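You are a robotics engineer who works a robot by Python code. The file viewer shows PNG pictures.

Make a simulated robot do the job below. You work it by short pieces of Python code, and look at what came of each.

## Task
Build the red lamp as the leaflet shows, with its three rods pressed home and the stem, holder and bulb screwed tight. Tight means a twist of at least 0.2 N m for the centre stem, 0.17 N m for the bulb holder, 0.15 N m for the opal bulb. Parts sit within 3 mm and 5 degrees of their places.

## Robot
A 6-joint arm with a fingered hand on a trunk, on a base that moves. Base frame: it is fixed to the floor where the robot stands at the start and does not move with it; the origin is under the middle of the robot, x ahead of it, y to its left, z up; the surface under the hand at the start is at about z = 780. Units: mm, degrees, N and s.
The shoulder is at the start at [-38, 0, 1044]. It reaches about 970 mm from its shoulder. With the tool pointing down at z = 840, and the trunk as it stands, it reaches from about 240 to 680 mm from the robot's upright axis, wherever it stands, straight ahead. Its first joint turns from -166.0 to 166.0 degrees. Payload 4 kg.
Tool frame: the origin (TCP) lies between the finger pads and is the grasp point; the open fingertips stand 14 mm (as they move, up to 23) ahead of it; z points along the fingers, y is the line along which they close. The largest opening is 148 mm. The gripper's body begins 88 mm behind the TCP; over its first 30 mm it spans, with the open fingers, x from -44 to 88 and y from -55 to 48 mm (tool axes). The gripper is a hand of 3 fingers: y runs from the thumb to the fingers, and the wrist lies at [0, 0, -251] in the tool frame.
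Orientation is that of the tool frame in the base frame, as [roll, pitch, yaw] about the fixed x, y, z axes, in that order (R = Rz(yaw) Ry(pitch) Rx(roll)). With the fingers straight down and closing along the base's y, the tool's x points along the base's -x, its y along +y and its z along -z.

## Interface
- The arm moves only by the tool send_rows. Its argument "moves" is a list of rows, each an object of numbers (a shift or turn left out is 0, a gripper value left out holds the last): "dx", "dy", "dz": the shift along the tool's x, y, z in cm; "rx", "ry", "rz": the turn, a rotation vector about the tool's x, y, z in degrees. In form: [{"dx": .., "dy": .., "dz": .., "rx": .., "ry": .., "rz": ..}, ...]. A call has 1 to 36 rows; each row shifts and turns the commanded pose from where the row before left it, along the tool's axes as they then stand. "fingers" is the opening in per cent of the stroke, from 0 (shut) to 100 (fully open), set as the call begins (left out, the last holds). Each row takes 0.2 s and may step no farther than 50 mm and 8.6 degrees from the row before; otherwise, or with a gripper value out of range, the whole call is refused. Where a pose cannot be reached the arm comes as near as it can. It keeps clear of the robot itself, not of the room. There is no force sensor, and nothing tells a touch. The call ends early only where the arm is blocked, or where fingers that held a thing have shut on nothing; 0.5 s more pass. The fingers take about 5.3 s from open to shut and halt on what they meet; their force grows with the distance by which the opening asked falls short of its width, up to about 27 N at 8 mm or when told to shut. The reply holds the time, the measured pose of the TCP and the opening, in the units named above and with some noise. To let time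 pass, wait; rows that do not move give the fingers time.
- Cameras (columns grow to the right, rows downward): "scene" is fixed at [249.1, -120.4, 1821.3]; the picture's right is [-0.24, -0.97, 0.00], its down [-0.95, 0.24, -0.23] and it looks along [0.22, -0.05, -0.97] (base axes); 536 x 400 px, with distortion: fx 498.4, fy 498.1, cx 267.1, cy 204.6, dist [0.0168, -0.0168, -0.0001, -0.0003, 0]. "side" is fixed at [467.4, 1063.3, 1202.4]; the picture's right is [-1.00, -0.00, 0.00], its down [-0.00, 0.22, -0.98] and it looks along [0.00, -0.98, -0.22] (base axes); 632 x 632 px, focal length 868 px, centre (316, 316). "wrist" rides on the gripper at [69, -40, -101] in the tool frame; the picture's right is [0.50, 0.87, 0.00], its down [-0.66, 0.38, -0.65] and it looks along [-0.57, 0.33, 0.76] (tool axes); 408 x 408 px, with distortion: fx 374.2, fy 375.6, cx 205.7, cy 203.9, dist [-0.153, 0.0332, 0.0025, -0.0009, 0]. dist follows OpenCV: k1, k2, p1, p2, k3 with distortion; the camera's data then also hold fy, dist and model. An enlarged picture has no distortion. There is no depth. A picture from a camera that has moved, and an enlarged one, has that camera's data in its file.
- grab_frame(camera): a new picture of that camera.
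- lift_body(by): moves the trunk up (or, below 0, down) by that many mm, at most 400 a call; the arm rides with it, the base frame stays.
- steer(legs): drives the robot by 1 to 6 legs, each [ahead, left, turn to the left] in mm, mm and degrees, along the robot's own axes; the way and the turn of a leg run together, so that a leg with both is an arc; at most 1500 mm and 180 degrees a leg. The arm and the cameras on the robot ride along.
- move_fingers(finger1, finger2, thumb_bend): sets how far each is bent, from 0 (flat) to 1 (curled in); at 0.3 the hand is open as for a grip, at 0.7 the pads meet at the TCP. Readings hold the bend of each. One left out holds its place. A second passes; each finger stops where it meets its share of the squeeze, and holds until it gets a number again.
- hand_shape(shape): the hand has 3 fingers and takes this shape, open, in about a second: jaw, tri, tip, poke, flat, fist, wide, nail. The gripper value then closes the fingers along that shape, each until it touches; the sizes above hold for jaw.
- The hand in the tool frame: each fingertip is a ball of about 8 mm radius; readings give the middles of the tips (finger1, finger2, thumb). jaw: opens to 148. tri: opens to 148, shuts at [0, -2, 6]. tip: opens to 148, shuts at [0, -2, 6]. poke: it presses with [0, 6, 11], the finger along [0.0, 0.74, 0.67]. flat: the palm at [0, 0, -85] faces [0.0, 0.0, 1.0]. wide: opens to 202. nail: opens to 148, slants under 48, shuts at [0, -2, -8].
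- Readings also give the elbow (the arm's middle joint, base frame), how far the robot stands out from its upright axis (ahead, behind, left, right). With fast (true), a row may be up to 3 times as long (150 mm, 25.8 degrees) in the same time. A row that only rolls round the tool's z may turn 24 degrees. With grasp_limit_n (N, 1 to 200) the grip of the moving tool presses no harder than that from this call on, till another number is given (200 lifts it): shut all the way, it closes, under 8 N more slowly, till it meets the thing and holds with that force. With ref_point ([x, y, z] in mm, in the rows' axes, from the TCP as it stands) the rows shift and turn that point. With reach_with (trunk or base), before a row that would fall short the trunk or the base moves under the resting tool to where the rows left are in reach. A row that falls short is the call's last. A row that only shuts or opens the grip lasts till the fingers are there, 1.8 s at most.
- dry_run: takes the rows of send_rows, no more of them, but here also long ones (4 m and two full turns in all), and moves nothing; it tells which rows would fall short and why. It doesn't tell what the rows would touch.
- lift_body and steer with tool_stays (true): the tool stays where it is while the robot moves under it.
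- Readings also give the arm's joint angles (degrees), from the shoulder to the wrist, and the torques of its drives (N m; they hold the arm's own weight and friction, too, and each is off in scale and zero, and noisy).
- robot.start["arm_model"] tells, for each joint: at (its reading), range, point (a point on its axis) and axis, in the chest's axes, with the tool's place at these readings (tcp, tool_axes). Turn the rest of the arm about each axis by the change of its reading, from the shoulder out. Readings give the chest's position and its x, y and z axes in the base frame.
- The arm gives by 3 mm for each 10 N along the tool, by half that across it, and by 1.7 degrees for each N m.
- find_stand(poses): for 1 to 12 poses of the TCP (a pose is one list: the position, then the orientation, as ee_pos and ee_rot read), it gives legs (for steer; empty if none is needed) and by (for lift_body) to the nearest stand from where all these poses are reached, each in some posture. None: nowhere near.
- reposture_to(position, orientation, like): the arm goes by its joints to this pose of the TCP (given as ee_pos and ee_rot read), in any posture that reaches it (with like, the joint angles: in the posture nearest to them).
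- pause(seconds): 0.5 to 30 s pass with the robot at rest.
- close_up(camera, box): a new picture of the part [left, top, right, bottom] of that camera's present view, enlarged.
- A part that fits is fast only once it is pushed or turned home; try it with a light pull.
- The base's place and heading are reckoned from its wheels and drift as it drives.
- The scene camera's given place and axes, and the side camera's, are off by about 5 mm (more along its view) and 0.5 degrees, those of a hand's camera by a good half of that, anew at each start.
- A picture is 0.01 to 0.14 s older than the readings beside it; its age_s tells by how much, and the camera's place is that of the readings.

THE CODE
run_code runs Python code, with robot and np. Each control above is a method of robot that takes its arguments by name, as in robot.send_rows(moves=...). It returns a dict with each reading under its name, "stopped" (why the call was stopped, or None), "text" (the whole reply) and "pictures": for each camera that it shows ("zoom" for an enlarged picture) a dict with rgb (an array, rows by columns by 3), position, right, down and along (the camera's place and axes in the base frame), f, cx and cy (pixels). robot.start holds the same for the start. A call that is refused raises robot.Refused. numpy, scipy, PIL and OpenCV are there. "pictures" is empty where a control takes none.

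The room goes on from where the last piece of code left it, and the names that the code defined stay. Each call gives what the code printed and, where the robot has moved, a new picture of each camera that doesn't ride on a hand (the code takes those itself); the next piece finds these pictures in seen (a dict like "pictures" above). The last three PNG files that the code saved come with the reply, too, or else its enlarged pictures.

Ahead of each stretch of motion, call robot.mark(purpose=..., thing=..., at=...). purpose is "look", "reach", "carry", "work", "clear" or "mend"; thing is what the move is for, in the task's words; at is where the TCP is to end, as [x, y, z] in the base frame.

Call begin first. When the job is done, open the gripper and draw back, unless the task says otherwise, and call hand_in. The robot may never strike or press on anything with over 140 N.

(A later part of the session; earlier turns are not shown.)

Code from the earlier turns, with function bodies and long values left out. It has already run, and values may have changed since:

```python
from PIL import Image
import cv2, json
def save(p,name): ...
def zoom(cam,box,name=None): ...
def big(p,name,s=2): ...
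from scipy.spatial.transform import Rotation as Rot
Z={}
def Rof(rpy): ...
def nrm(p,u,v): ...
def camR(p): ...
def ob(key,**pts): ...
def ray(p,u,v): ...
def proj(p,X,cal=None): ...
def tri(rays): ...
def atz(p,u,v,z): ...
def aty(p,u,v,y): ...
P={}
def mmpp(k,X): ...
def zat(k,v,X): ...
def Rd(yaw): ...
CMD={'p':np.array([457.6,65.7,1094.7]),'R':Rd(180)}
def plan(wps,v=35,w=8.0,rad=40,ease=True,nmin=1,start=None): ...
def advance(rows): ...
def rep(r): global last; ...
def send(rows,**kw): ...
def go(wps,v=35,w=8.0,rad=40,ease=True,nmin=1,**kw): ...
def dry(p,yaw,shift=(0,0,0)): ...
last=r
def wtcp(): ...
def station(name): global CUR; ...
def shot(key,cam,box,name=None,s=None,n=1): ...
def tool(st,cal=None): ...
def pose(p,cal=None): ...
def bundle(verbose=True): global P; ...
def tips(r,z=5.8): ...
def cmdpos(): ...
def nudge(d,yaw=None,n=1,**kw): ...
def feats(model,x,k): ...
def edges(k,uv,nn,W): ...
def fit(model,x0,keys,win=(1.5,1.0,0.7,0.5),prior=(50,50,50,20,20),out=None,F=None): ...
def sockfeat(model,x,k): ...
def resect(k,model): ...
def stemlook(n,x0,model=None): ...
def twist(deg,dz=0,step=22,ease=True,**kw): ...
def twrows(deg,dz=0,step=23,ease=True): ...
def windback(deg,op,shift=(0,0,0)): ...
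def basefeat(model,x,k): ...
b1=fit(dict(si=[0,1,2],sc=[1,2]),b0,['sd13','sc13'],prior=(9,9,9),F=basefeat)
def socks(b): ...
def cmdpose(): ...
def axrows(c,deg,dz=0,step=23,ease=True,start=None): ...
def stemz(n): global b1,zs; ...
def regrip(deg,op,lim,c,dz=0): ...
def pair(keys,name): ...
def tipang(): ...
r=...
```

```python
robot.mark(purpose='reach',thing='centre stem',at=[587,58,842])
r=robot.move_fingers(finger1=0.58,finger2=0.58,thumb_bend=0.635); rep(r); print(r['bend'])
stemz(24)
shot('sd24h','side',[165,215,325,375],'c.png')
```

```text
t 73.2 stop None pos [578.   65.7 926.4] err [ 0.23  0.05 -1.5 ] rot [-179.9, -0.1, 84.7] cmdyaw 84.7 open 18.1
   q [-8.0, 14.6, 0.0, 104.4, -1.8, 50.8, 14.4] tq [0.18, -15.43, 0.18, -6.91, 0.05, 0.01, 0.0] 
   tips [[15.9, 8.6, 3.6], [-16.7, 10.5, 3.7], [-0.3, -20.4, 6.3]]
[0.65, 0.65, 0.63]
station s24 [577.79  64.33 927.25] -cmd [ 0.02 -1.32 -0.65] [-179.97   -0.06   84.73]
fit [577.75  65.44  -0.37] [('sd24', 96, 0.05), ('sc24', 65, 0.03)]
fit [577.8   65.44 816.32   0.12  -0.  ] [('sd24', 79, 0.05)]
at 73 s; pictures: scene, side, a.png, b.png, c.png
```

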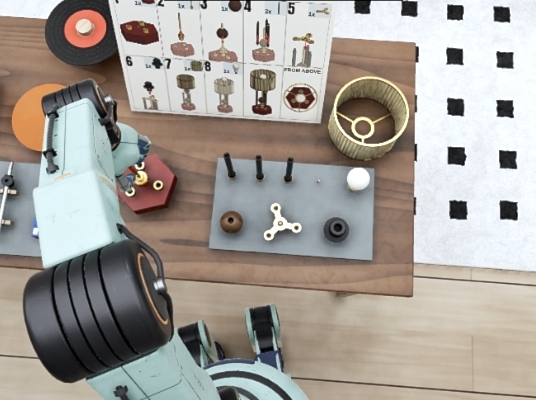

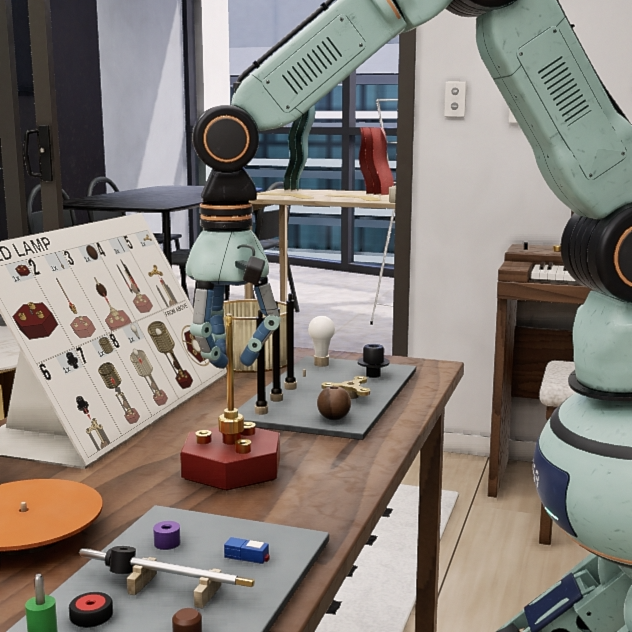

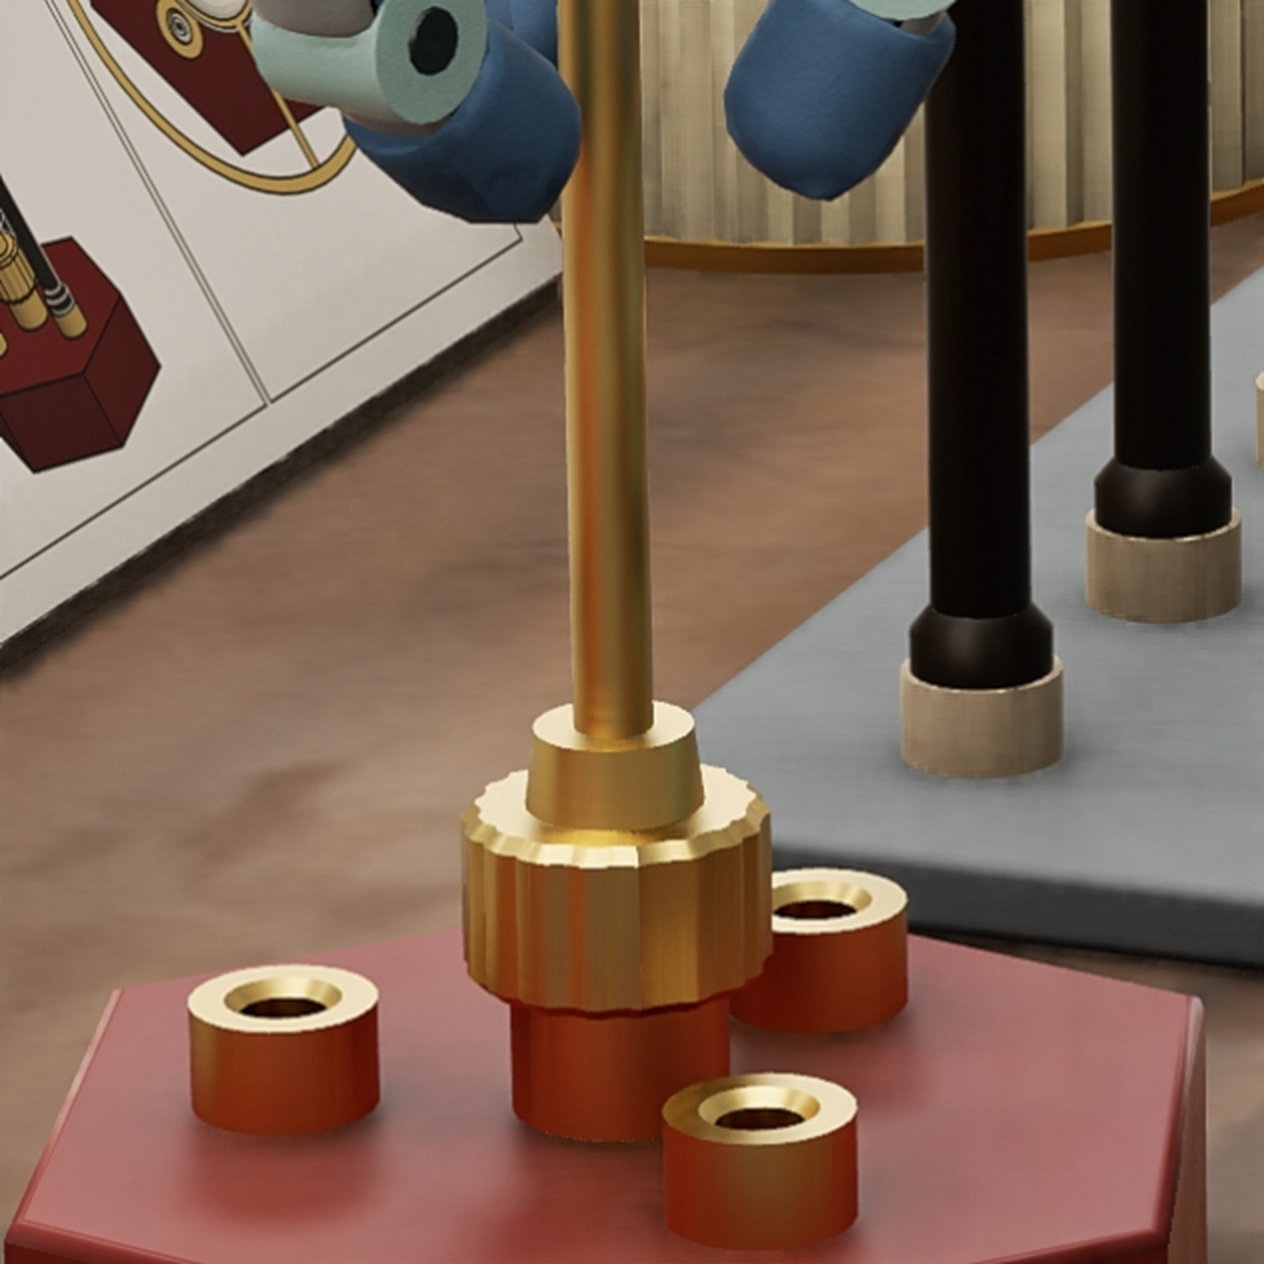

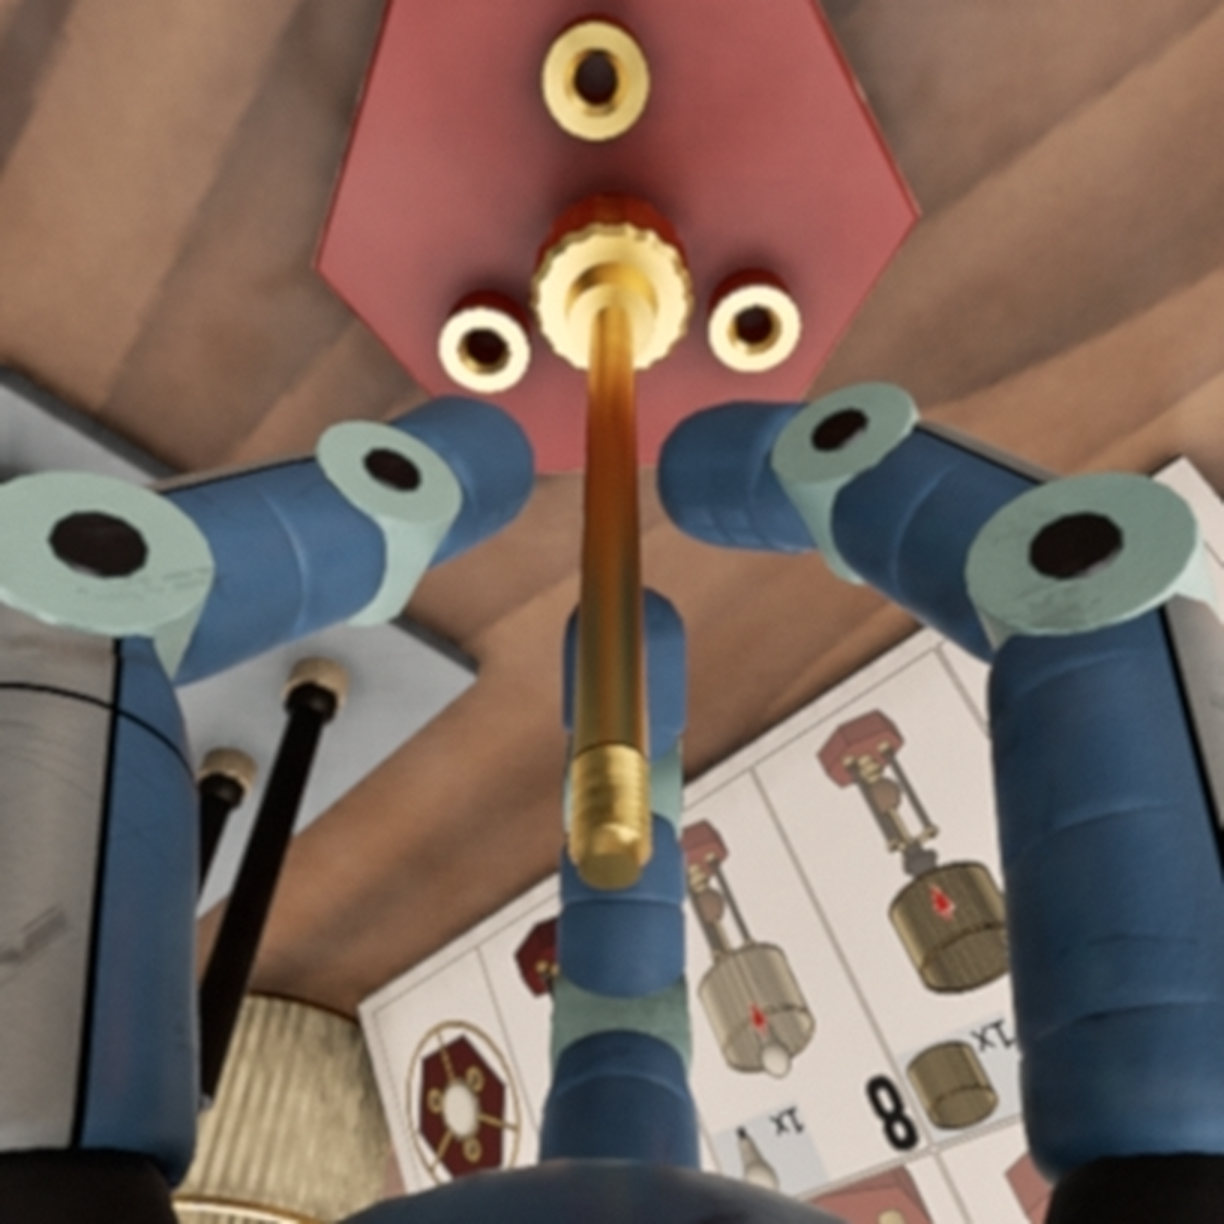

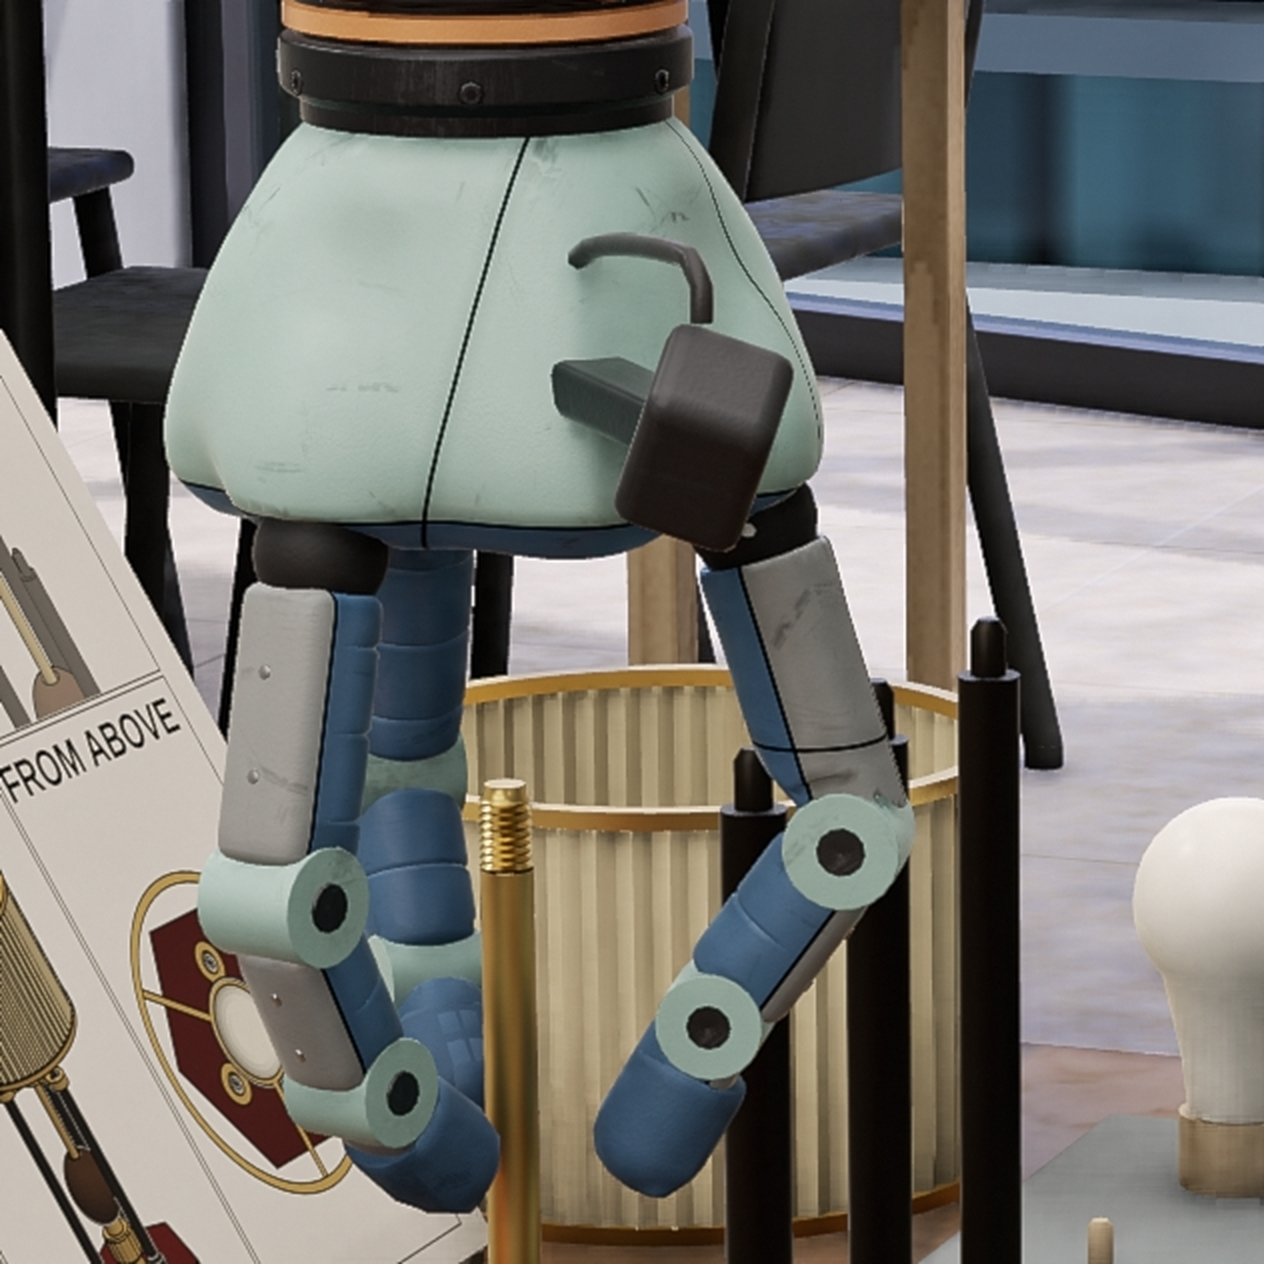

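```python
def kpose(yaw,th,z,y0):
    R=Rd(yaw)@Rot.from_euler('x',-th,degrees=True).as_matrix()
    return np.array([b1[0],b1[1],z])-R@[0,y0,6],R
def after(rows,st=None):
    st=st or CMD; p,R=st['p'].copy(),st['R'].copy(); out=[]
    for r in rows:
        p=p+R@np.array([r.get(k,0) for k in('dx','dy','dz')])*10; R=R@Rot.from_rotvec(np.radians([r.get(k,0) for k in('rx','ry','rz')])).as_matrix(); out.append({'p':p,'R':R})
    return out
r1=[dict(rz=-a) for a in (12,23,23,23,23,20)]
r2=plan([kpose(232,28,897,10),kpose(232,28,868,10)],v=14,rad=8,start=after(r1)[-1])
r3=plan([kpose(232,28,841.3,10)],v=10,start=after(r1+r2)[-1])
r4=axrows(b1,50,0,step=6,start=after(r1+r2+r3)[-1])
print(robot.dry_run(moves=r1+r2+r3+r4)['text'],len(r1+r2))
for s in after(r1+r2+r3+r4)[5:]:
    pts=(np.c_[np.full(160,b1[0]),np.full(160,b1[1]),np.arange(816,976.)]-s['p'])@s['R']
    d=np.hypot(np.maximum(np.hypot(pts[:,0],pts[:,1])-48,0),np.maximum(pts[:,2]+85,0)).min()-4
    cam=s['p']+s['R']@[76,-44,-108]
    print(s['p'],'palm gap %.1f'%d,'cam',cam,'cam-rod1 %.0f'%np.linalg.norm((cam-P['r1'])[:2]))
print([atz('sc_all',*uv,782) for uv in [(264,220),(641,245)]])
```

```text
every row is in reach
fingertips at the last pose, as now bent (base frame): [[561.0, 62.0, 841.0], [593.0, 65.0, 842.0], [578.0, 38.0, 825.0]] 15
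[577.77  65.65 927.9 ] palm gap 33.9 cam [ 532.26   -9.46 1035.9 ] cam-rod1 109
[578.41  65.13 925.78] palm gap 31.8 cam [ 537.46  -14.01 1032.71] cam-rod1 103
[579.86  63.97 920.99] palm gap 27.6 cam [ 549.47  -23.67 1024.78] cam-rod1 93
[581.87  62.34 914.34] palm gap 22.9 cam [ 566.66  -35.59 1012.08] cam-rod1 82
[583.88  60.72 907.69] palm gap 19.7 cam [584.17 -45.59 997.54] cam-rod1 77
[585.89  59.11 901.03] palm gap 18.2 cam [601.69 -53.51 981.31] cam-rod1 79
[586.92  58.27 890.86] palm gap 12.2 cam [610.65 -56.74 965.6 ] cam-rod1 82
[586.93  58.26 878.81] palm gap 5.3 cam [610.71 -56.76 953.52] cam-rod1 82
[586.93  58.26 871.39] palm gap 5.2 cam [610.71 -56.76 946.09] cam-rod1 82
[586.93  58.26 868.6 ] palm gap 5.2 cam [610.71 -56.76 943.3 ] cam-rod1 82
[586.93  58.26 866.26] palm gap 5.2 cam [610.71 -56.76 940.96] cam-rod1 82
[586.93  58.26 860.97] palm gap 5.2 cam [610.71 -56.76 935.68] cam-rod1 82
[586.93  58.26 853.64] palm gap 5.2 cam [610.71 -56.76 928.34] cam-rod1 82
[586.93  58.26 847.28] palm gap 5.2 cam [610.71 -56.76 921.98] cam-rod1 82
[586.93  58.26 843.37] palm gap 5.2 cam [610.71 -56.76 918.07] cam-rod1 82
[586.93  58.26 841.9 ] palm gap 5.2 cam [610.71 -56.76 916.6 ] cam-rod1 82
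[586.56  57.81 841.9 ] palm gap 5.2 cam [604.54 -58.26 916.6 ] cam-rod1 77
[585.75  56.97 841.9 ] palm gap 5.2 cam [592.02 -60.32 916.6 ] cam-rod1 67
[584.86  56.21 841.9 ] palm gap 5.2 cam [579.36 -61.11 916.6 ] cam-rod1 61
[583.9   55.55 841.9 ] palm gap 5.2 cam [566.68 -60.64 916.6 ] cam-rod1 57
[582.88  54.98 841.9 ] palm gap 5.2 cam [554.11 -58.9  916.6 ] cam-rod1 57
[581.81  54.52 841.9 ] palm gap 5.2 cam [541.78 -55.9  916.6 ] cam-rod1 61
[580.7   54.17 841.9 ] palm gap 5.2 cam [529.81 -51.69 916.6 ] cam-rod1 69
[579.55  53.93 841.9 ] palm gap 5.2 cam [518.32 -46.3  916.6 ] cam-rod1 78
[578.63  53.82 841.9 ] palm gap 5.2 cam [509.55 -41.18 916.6 ] cam-rod1 87
[578.16  53.8  841.9 ] palm gap 5.2 cam [505.33 -38.35 916.6 ] cam-rod1 92
[array([756.46,  70.33, 782.  ]), array([ 625.63, -334.2 ,  782.  ])]
at 73 s; pictures: scene, side
```

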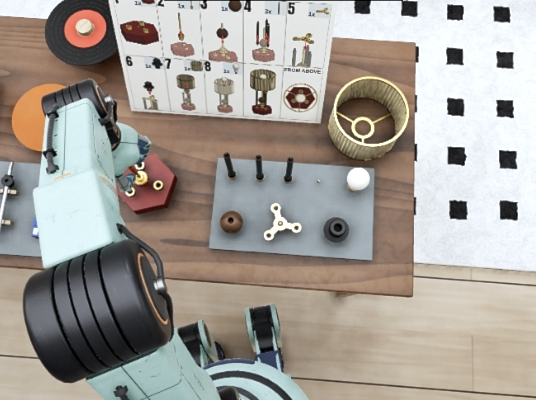

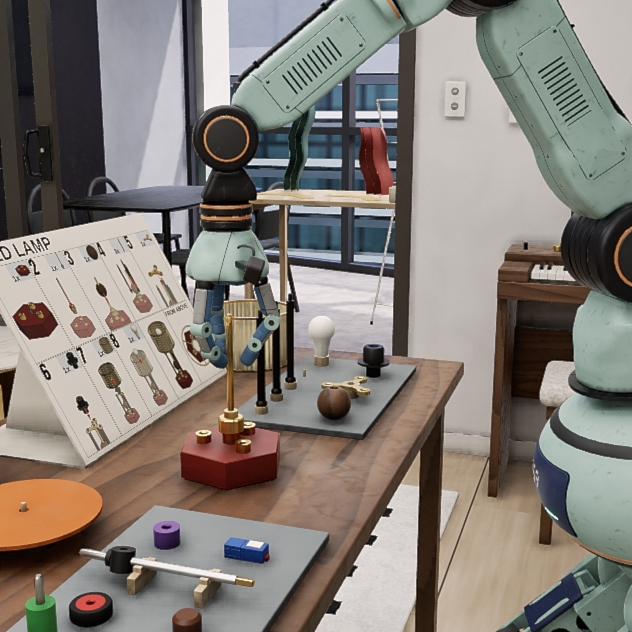

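```python
r2=plan([kpose(232,29,900,9),kpose(232,29,868,10)],v=12,w=7,rad=8,start=after(r1)[-1])
r=send(r1+r2); print(r['bend'])
station('s25')
shot('sd25h','side',[110,270,320,480],'a.png');shot('w25','wrist',[0,0,408,408],'b.png')
```

```text
t 77.0 stop None pos [586.8  56.1 867.6] err [-0.14 -2.16 -0.8 ] rot [151.2, -0.2, -128.0] cmdyaw -128.0 open 31.2
   q [2.0, 35.1, 0.0, 84.4, 17.4, 74.9, -152.0] tq [0.27, -20.26, -0.12, -6.52, 0.19, 0.29, 0.14] 
   tips [[28.4, 16.4, 6.5], [-26.7, 16.2, 5.9], [-0.3, -20.4, 6.3]]
[0.57, 0.57, 0.63]
station s25 [586.77  57.13 867.62] -cmd [-0.16 -1.13 -0.78] [ 151.19   -0.2  -127.96]
at 77 s; pictures: scene, side, a.png, b.png
```

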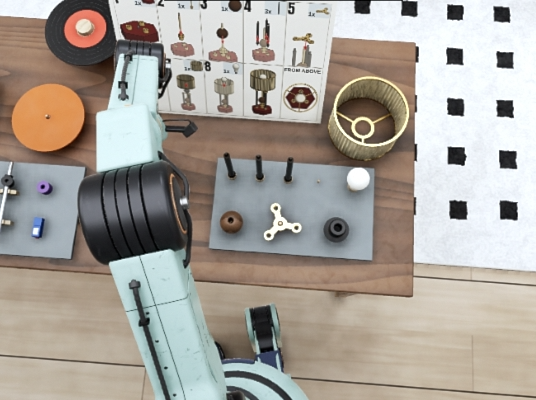

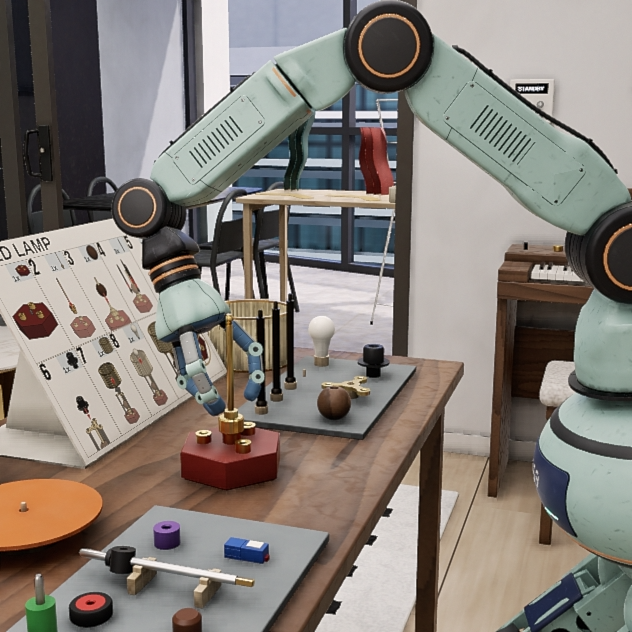

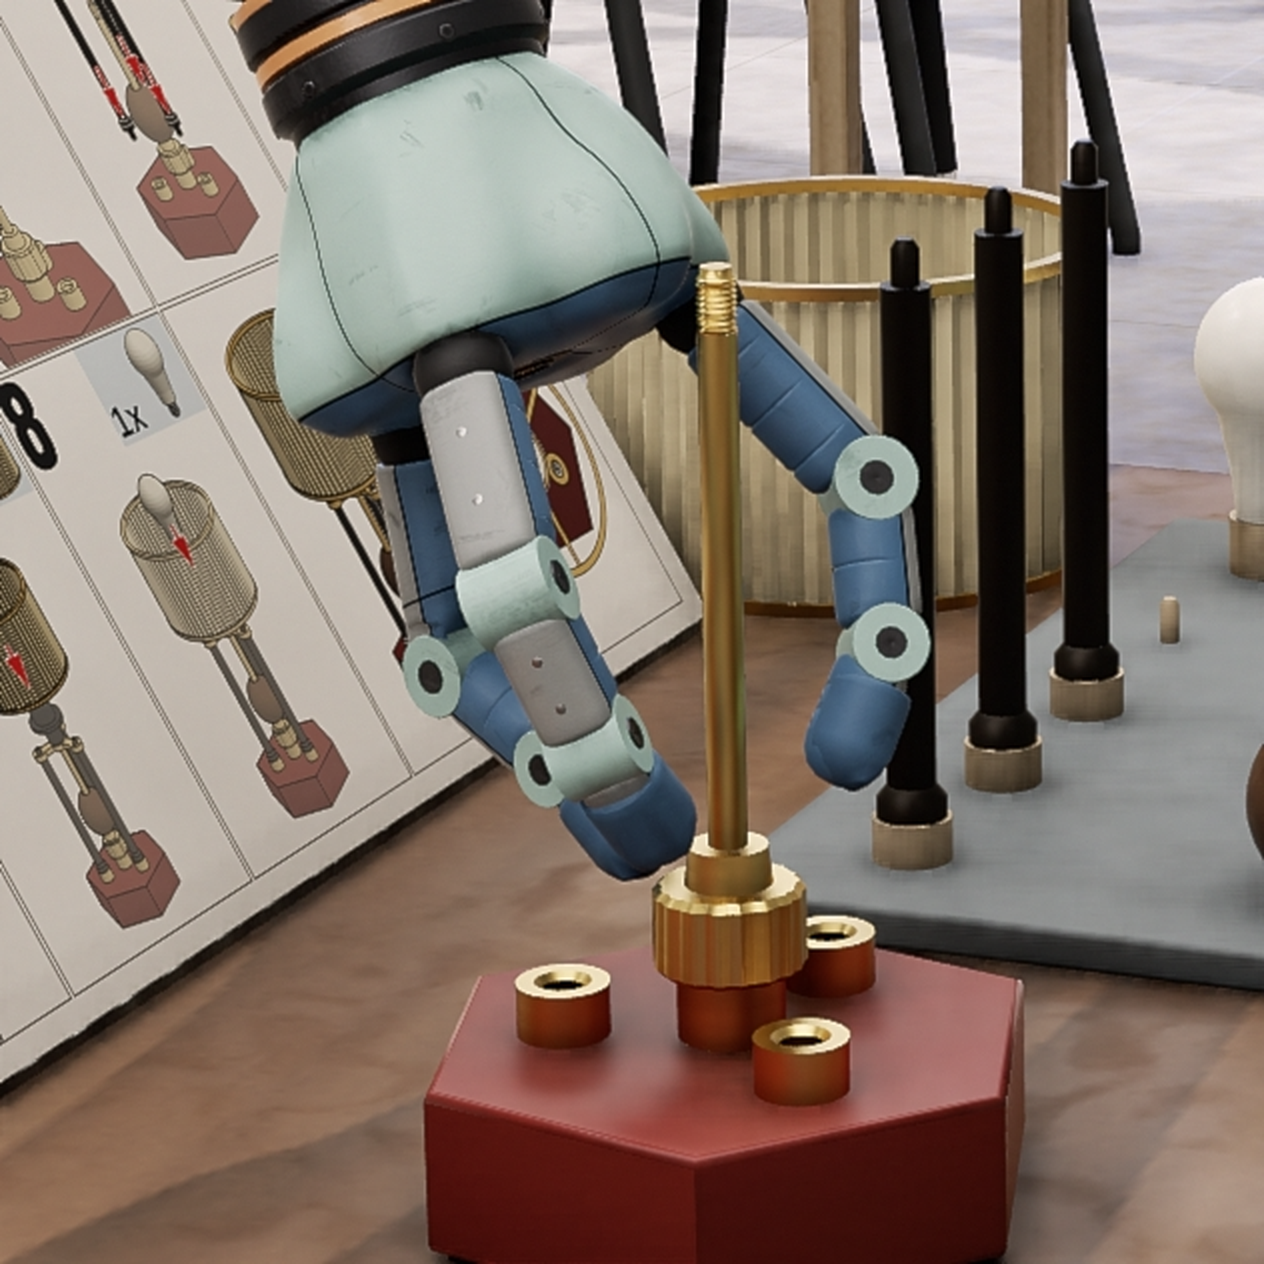

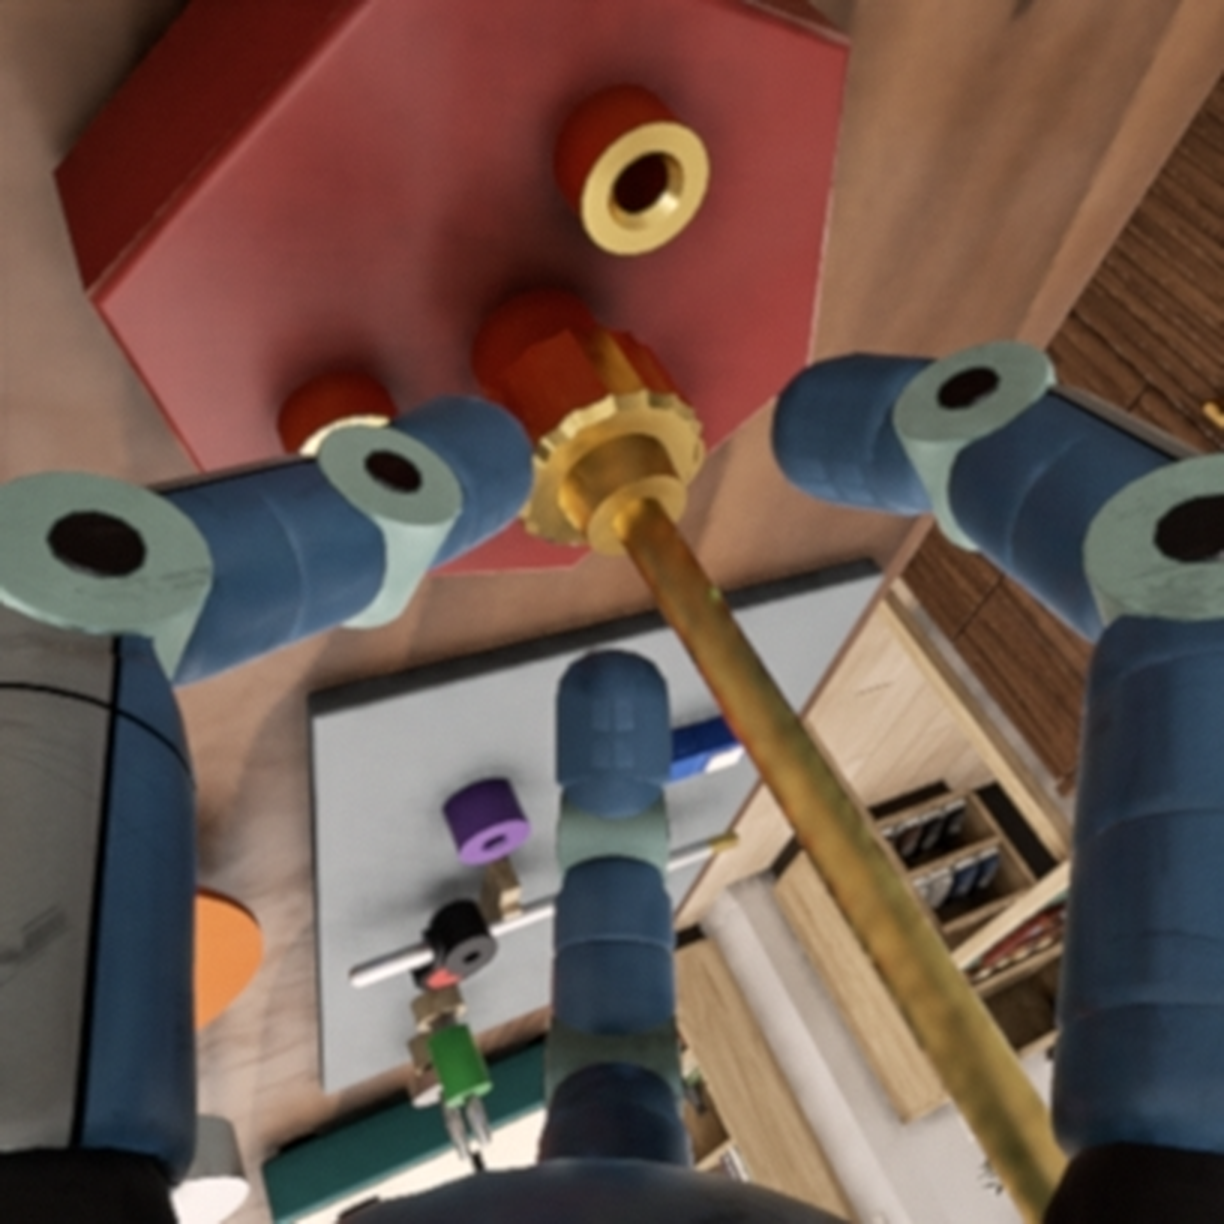

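```python
resect('w25',[(socks(b1)[1],9.55)])
p,R=kpose(231,29,842.3,9.5)
r=go([(p+[0,.4,0],R)],v=9,grasp_limit_n=20)
station('s26')
shot('sd26','side',[180,365,285,470],'a.png');shot('w26','wrist',[0,0,408,408])
resect('w26',[(socks(b1)[1],9.55)])
def tipsrel(st):
    t,R=tool(st); q=t+np.array(last['fingertips'])@R.T-[b1[0],b1[1],816.3]
    print('tips r,az,h',np.c_[np.hypot(q[:,0],q[:,1]),np.degrees(np.arctan2(q[:,1],q[:,0])),q[:,2]].round(1).tolist()); return q
q=tipsrel('s26')
if 24<q[0,2]<32 and 24<q[1,2]<32:
    r=robot.move_fingers(finger1=0.72,finger2=0.72,thumb_bend=0.76); rep(r); print(r['bend'])
    station('s27')
    shot('sd27','side',[180,365,285,470],'b.png');shot('w27','wrist',[0,0,408,408],'c.png');tipsrel('s27')
```

```text
fit [0.85 0.68 0.28] [('w25', 36, 0.1)]
tcp [585.92  56.45 867.35] cmd [586.94  58.26 868.4 ]
t 78.6 stop None pos [586.1  58.5 841.8] err [-0.37 -0.28 -1.14] rot [150.8, 0.2, -129.0] cmdyaw -129.0 open 31.2
   q [2.2, 37.4, 0.0, 84.9, 18.5, 72.1, -152.6] tq [0.83, -20.47, -0.28, -6.43, 0.2, 0.31, 0.01] 
   tips [[28.4, 16.4, 6.5], [-26.7, 16.2, 5.9], [-0.3, -20.4, 6.3]]
station s26 [586.7   59.47 842.24] -cmd [ 0.23  0.69 -0.7 ] [ 150.79    0.19 -128.99]
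fit [-0.07  0.72  0.29] [('w26', 36, 0.08)]
tcp [586.78  58.75 841.96] cmd [586.47  58.78 842.94]
tips r,az,h [[28.6, -141.6, 27.9], [27.8, 63.1, 28.5], [26.0, -37.2, 10.2]]
t 79.8 stop None pos [589.4  56.1 842.5] err [ 2.93 -2.68 -0.44] rot [151.3, 0.3, -129.1] cmdyaw -129.0 open 16.1
   q [2.3, 37.4, 0.0, 84.6, 18.3, 72.0, -152.6] tq [-2.51, -19.72, -0.06, -3.05, 1.19, 2.31, 0.06] 
   tips [[21.7, 11.8, 10.0], [-20.4, 10.9, 8.6], [0.0, -9.7, 6.8]]
[0.59, 0.61, 0.7]
station s27 [589.59  56.15 841.77] -cmd [ 3.12 -2.62 -1.18] [ 151.26    0.23 -129.06]
tips r,az,h [[21.4, -129.4, 22.3], [20.7, 47.2, 23.2], [20.3, -38.2, 14.8]]
at 80 s; pictures: scene, side, a.png, b.png, c.png
```

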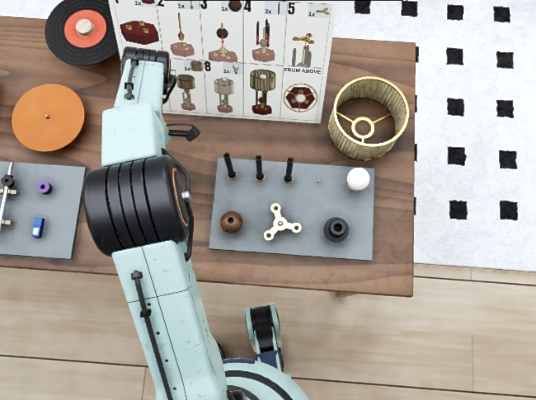

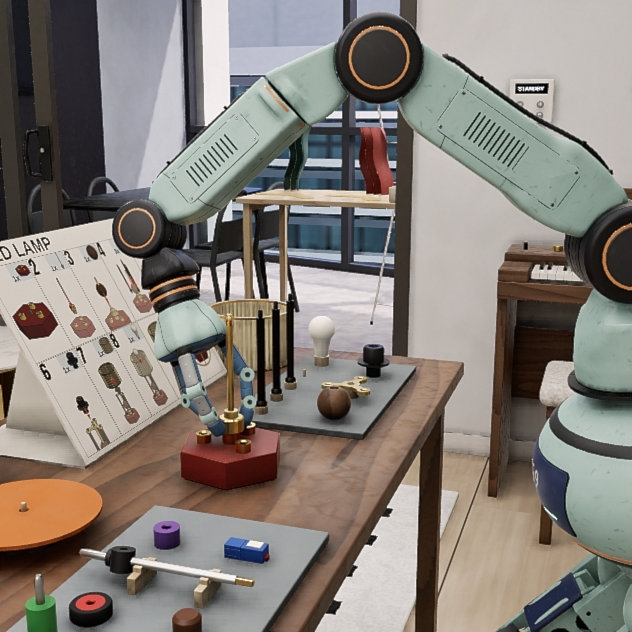

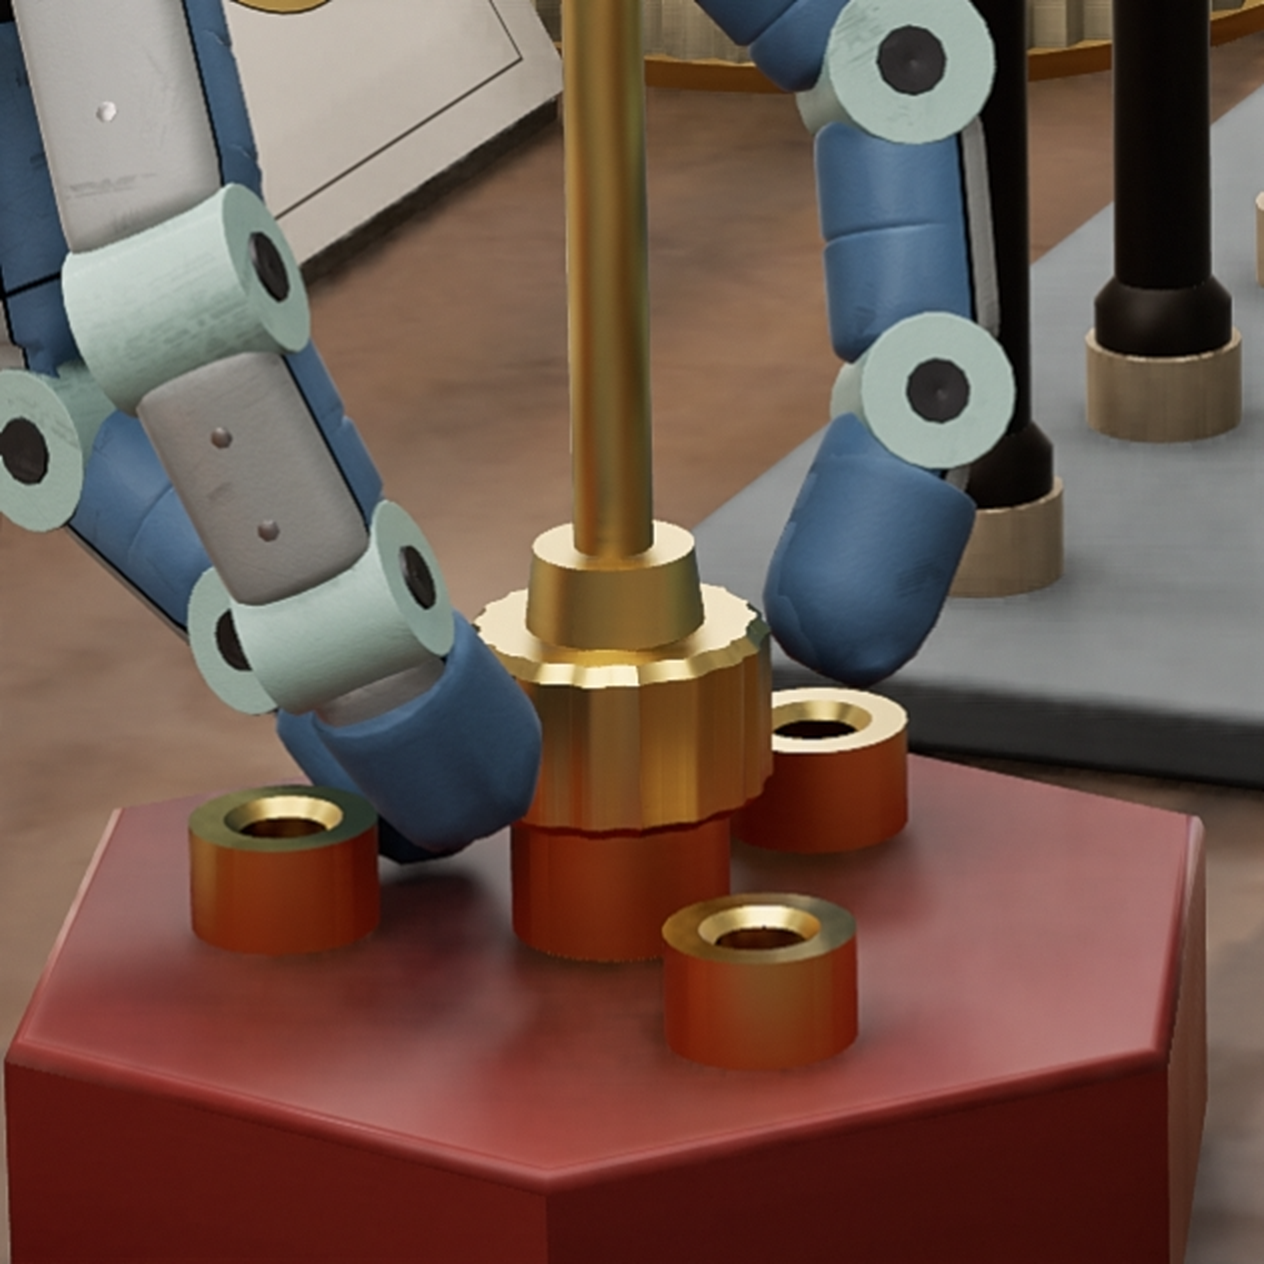

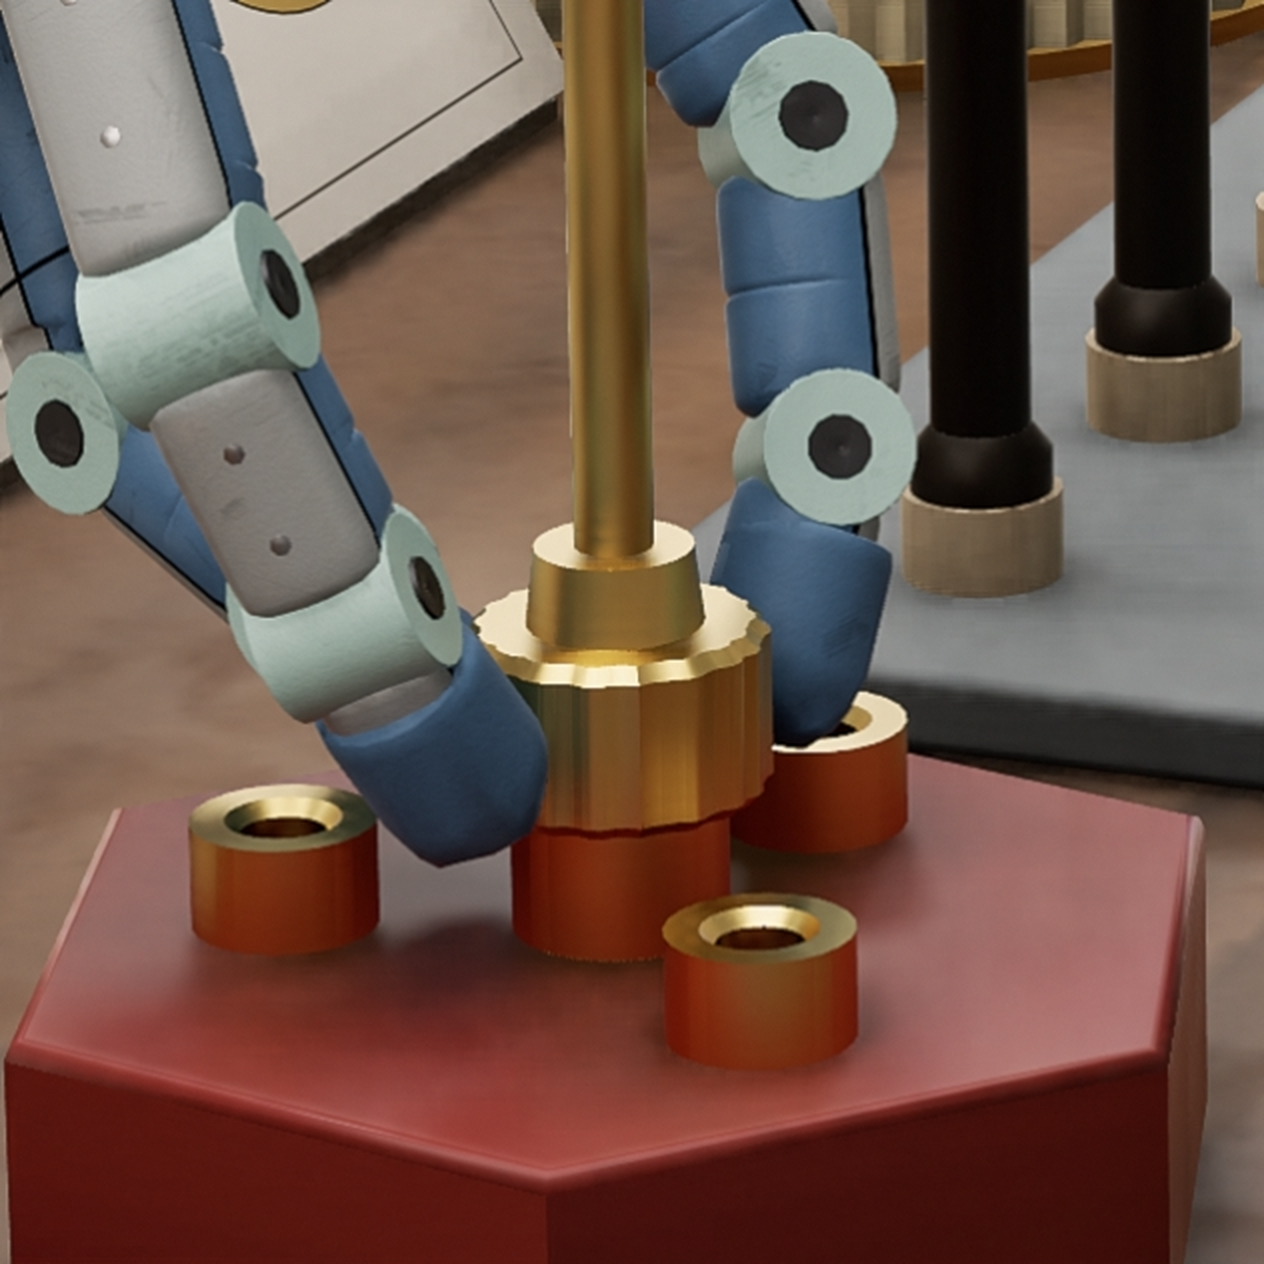

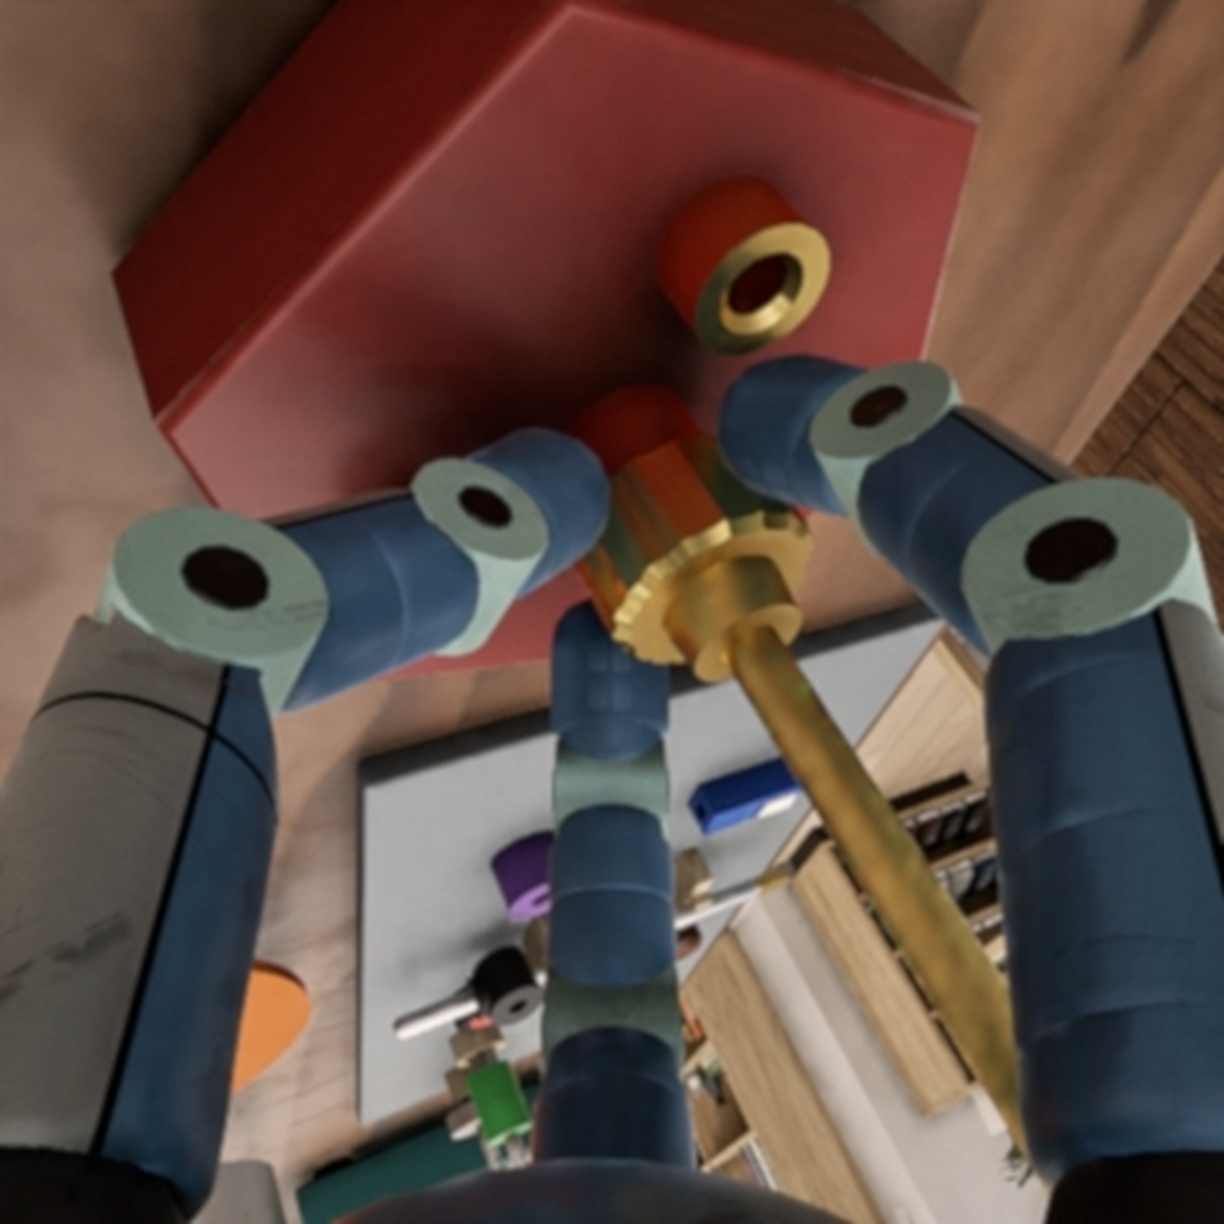

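```python
robot.mark(purpose='work',thing='centre stem',at=[580,54,842])
r=send(axrows(b1,20,0,step=5)); print(r['bend'])
station('s28')
shot('sd28','side',[180,365,285,470],'b.png');shot('w28','wrist',[0,0,408,408],'c.png');tipsrel('s28')
fit(dict(si=[0,2]),b1,['sd28'],prior=(9,9,9),F=basefeat)
def unwrap(k,c,r,z0,z1,a0=0,a1=180,ppd=6,ppm=8):
    a=np.radians(np.arange(a0,a1,1/ppd)); z=np.arange(z1,z0,-1/ppm); A,Zz=np.meshgrid(a,z)
    uv=proj(k,np.stack([c[0]+r*np.cos(A),c[1]+r*np.sin(A),Zz],-1)); uv=((uv+.5)/Z[k]['s']-.5).astype(np.float32)
    return cv2.remap(Z[k]['rgb'].astype(np.uint8),uv[...,0],uv[...,1],cv2.INTER_CUBIC)
Image.fromarray(np.vstack([unwrap(k,b1,15.2,829,849) for k in ('sd19','sd24','sd27','sd28')])).save('a.png')
```

```text
t 81.3 stop None pos [586.5  52.9 841.7] err [ 2.83 -3.3  -1.24] rot [151.7, 0.4, -148.9] cmdyaw -149.0 open 14.6
   q [5.5, 33.1, 0.0, 93.4, 26.7, 63.3, -143.0] tq [-3.59, -17.44, -0.19, 0.0, 0.82, 3.63, 0.2] 
   tips [[22.7, 9.5, 9.8], [-18.7, 10.7, 8.7], [0.1, -9.5, 5.9]]
[0.6, 0.62, 0.7]
station s28 [586.6   53.29 841.86] -cmd [ 2.94 -2.91 -1.09] [ 151.6     0.4  -148.87]
tips r,az,h [[21.5, -143.6, 21.3], [20.1, 27.1, 23.1], [20.6, -55.3, 15.8]]
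fit [577.8   65.44  -0.4 ] [('sd28', 63, 0.04)]
at 81 s; pictures: scene, side, b.png, c.png, a.png
```

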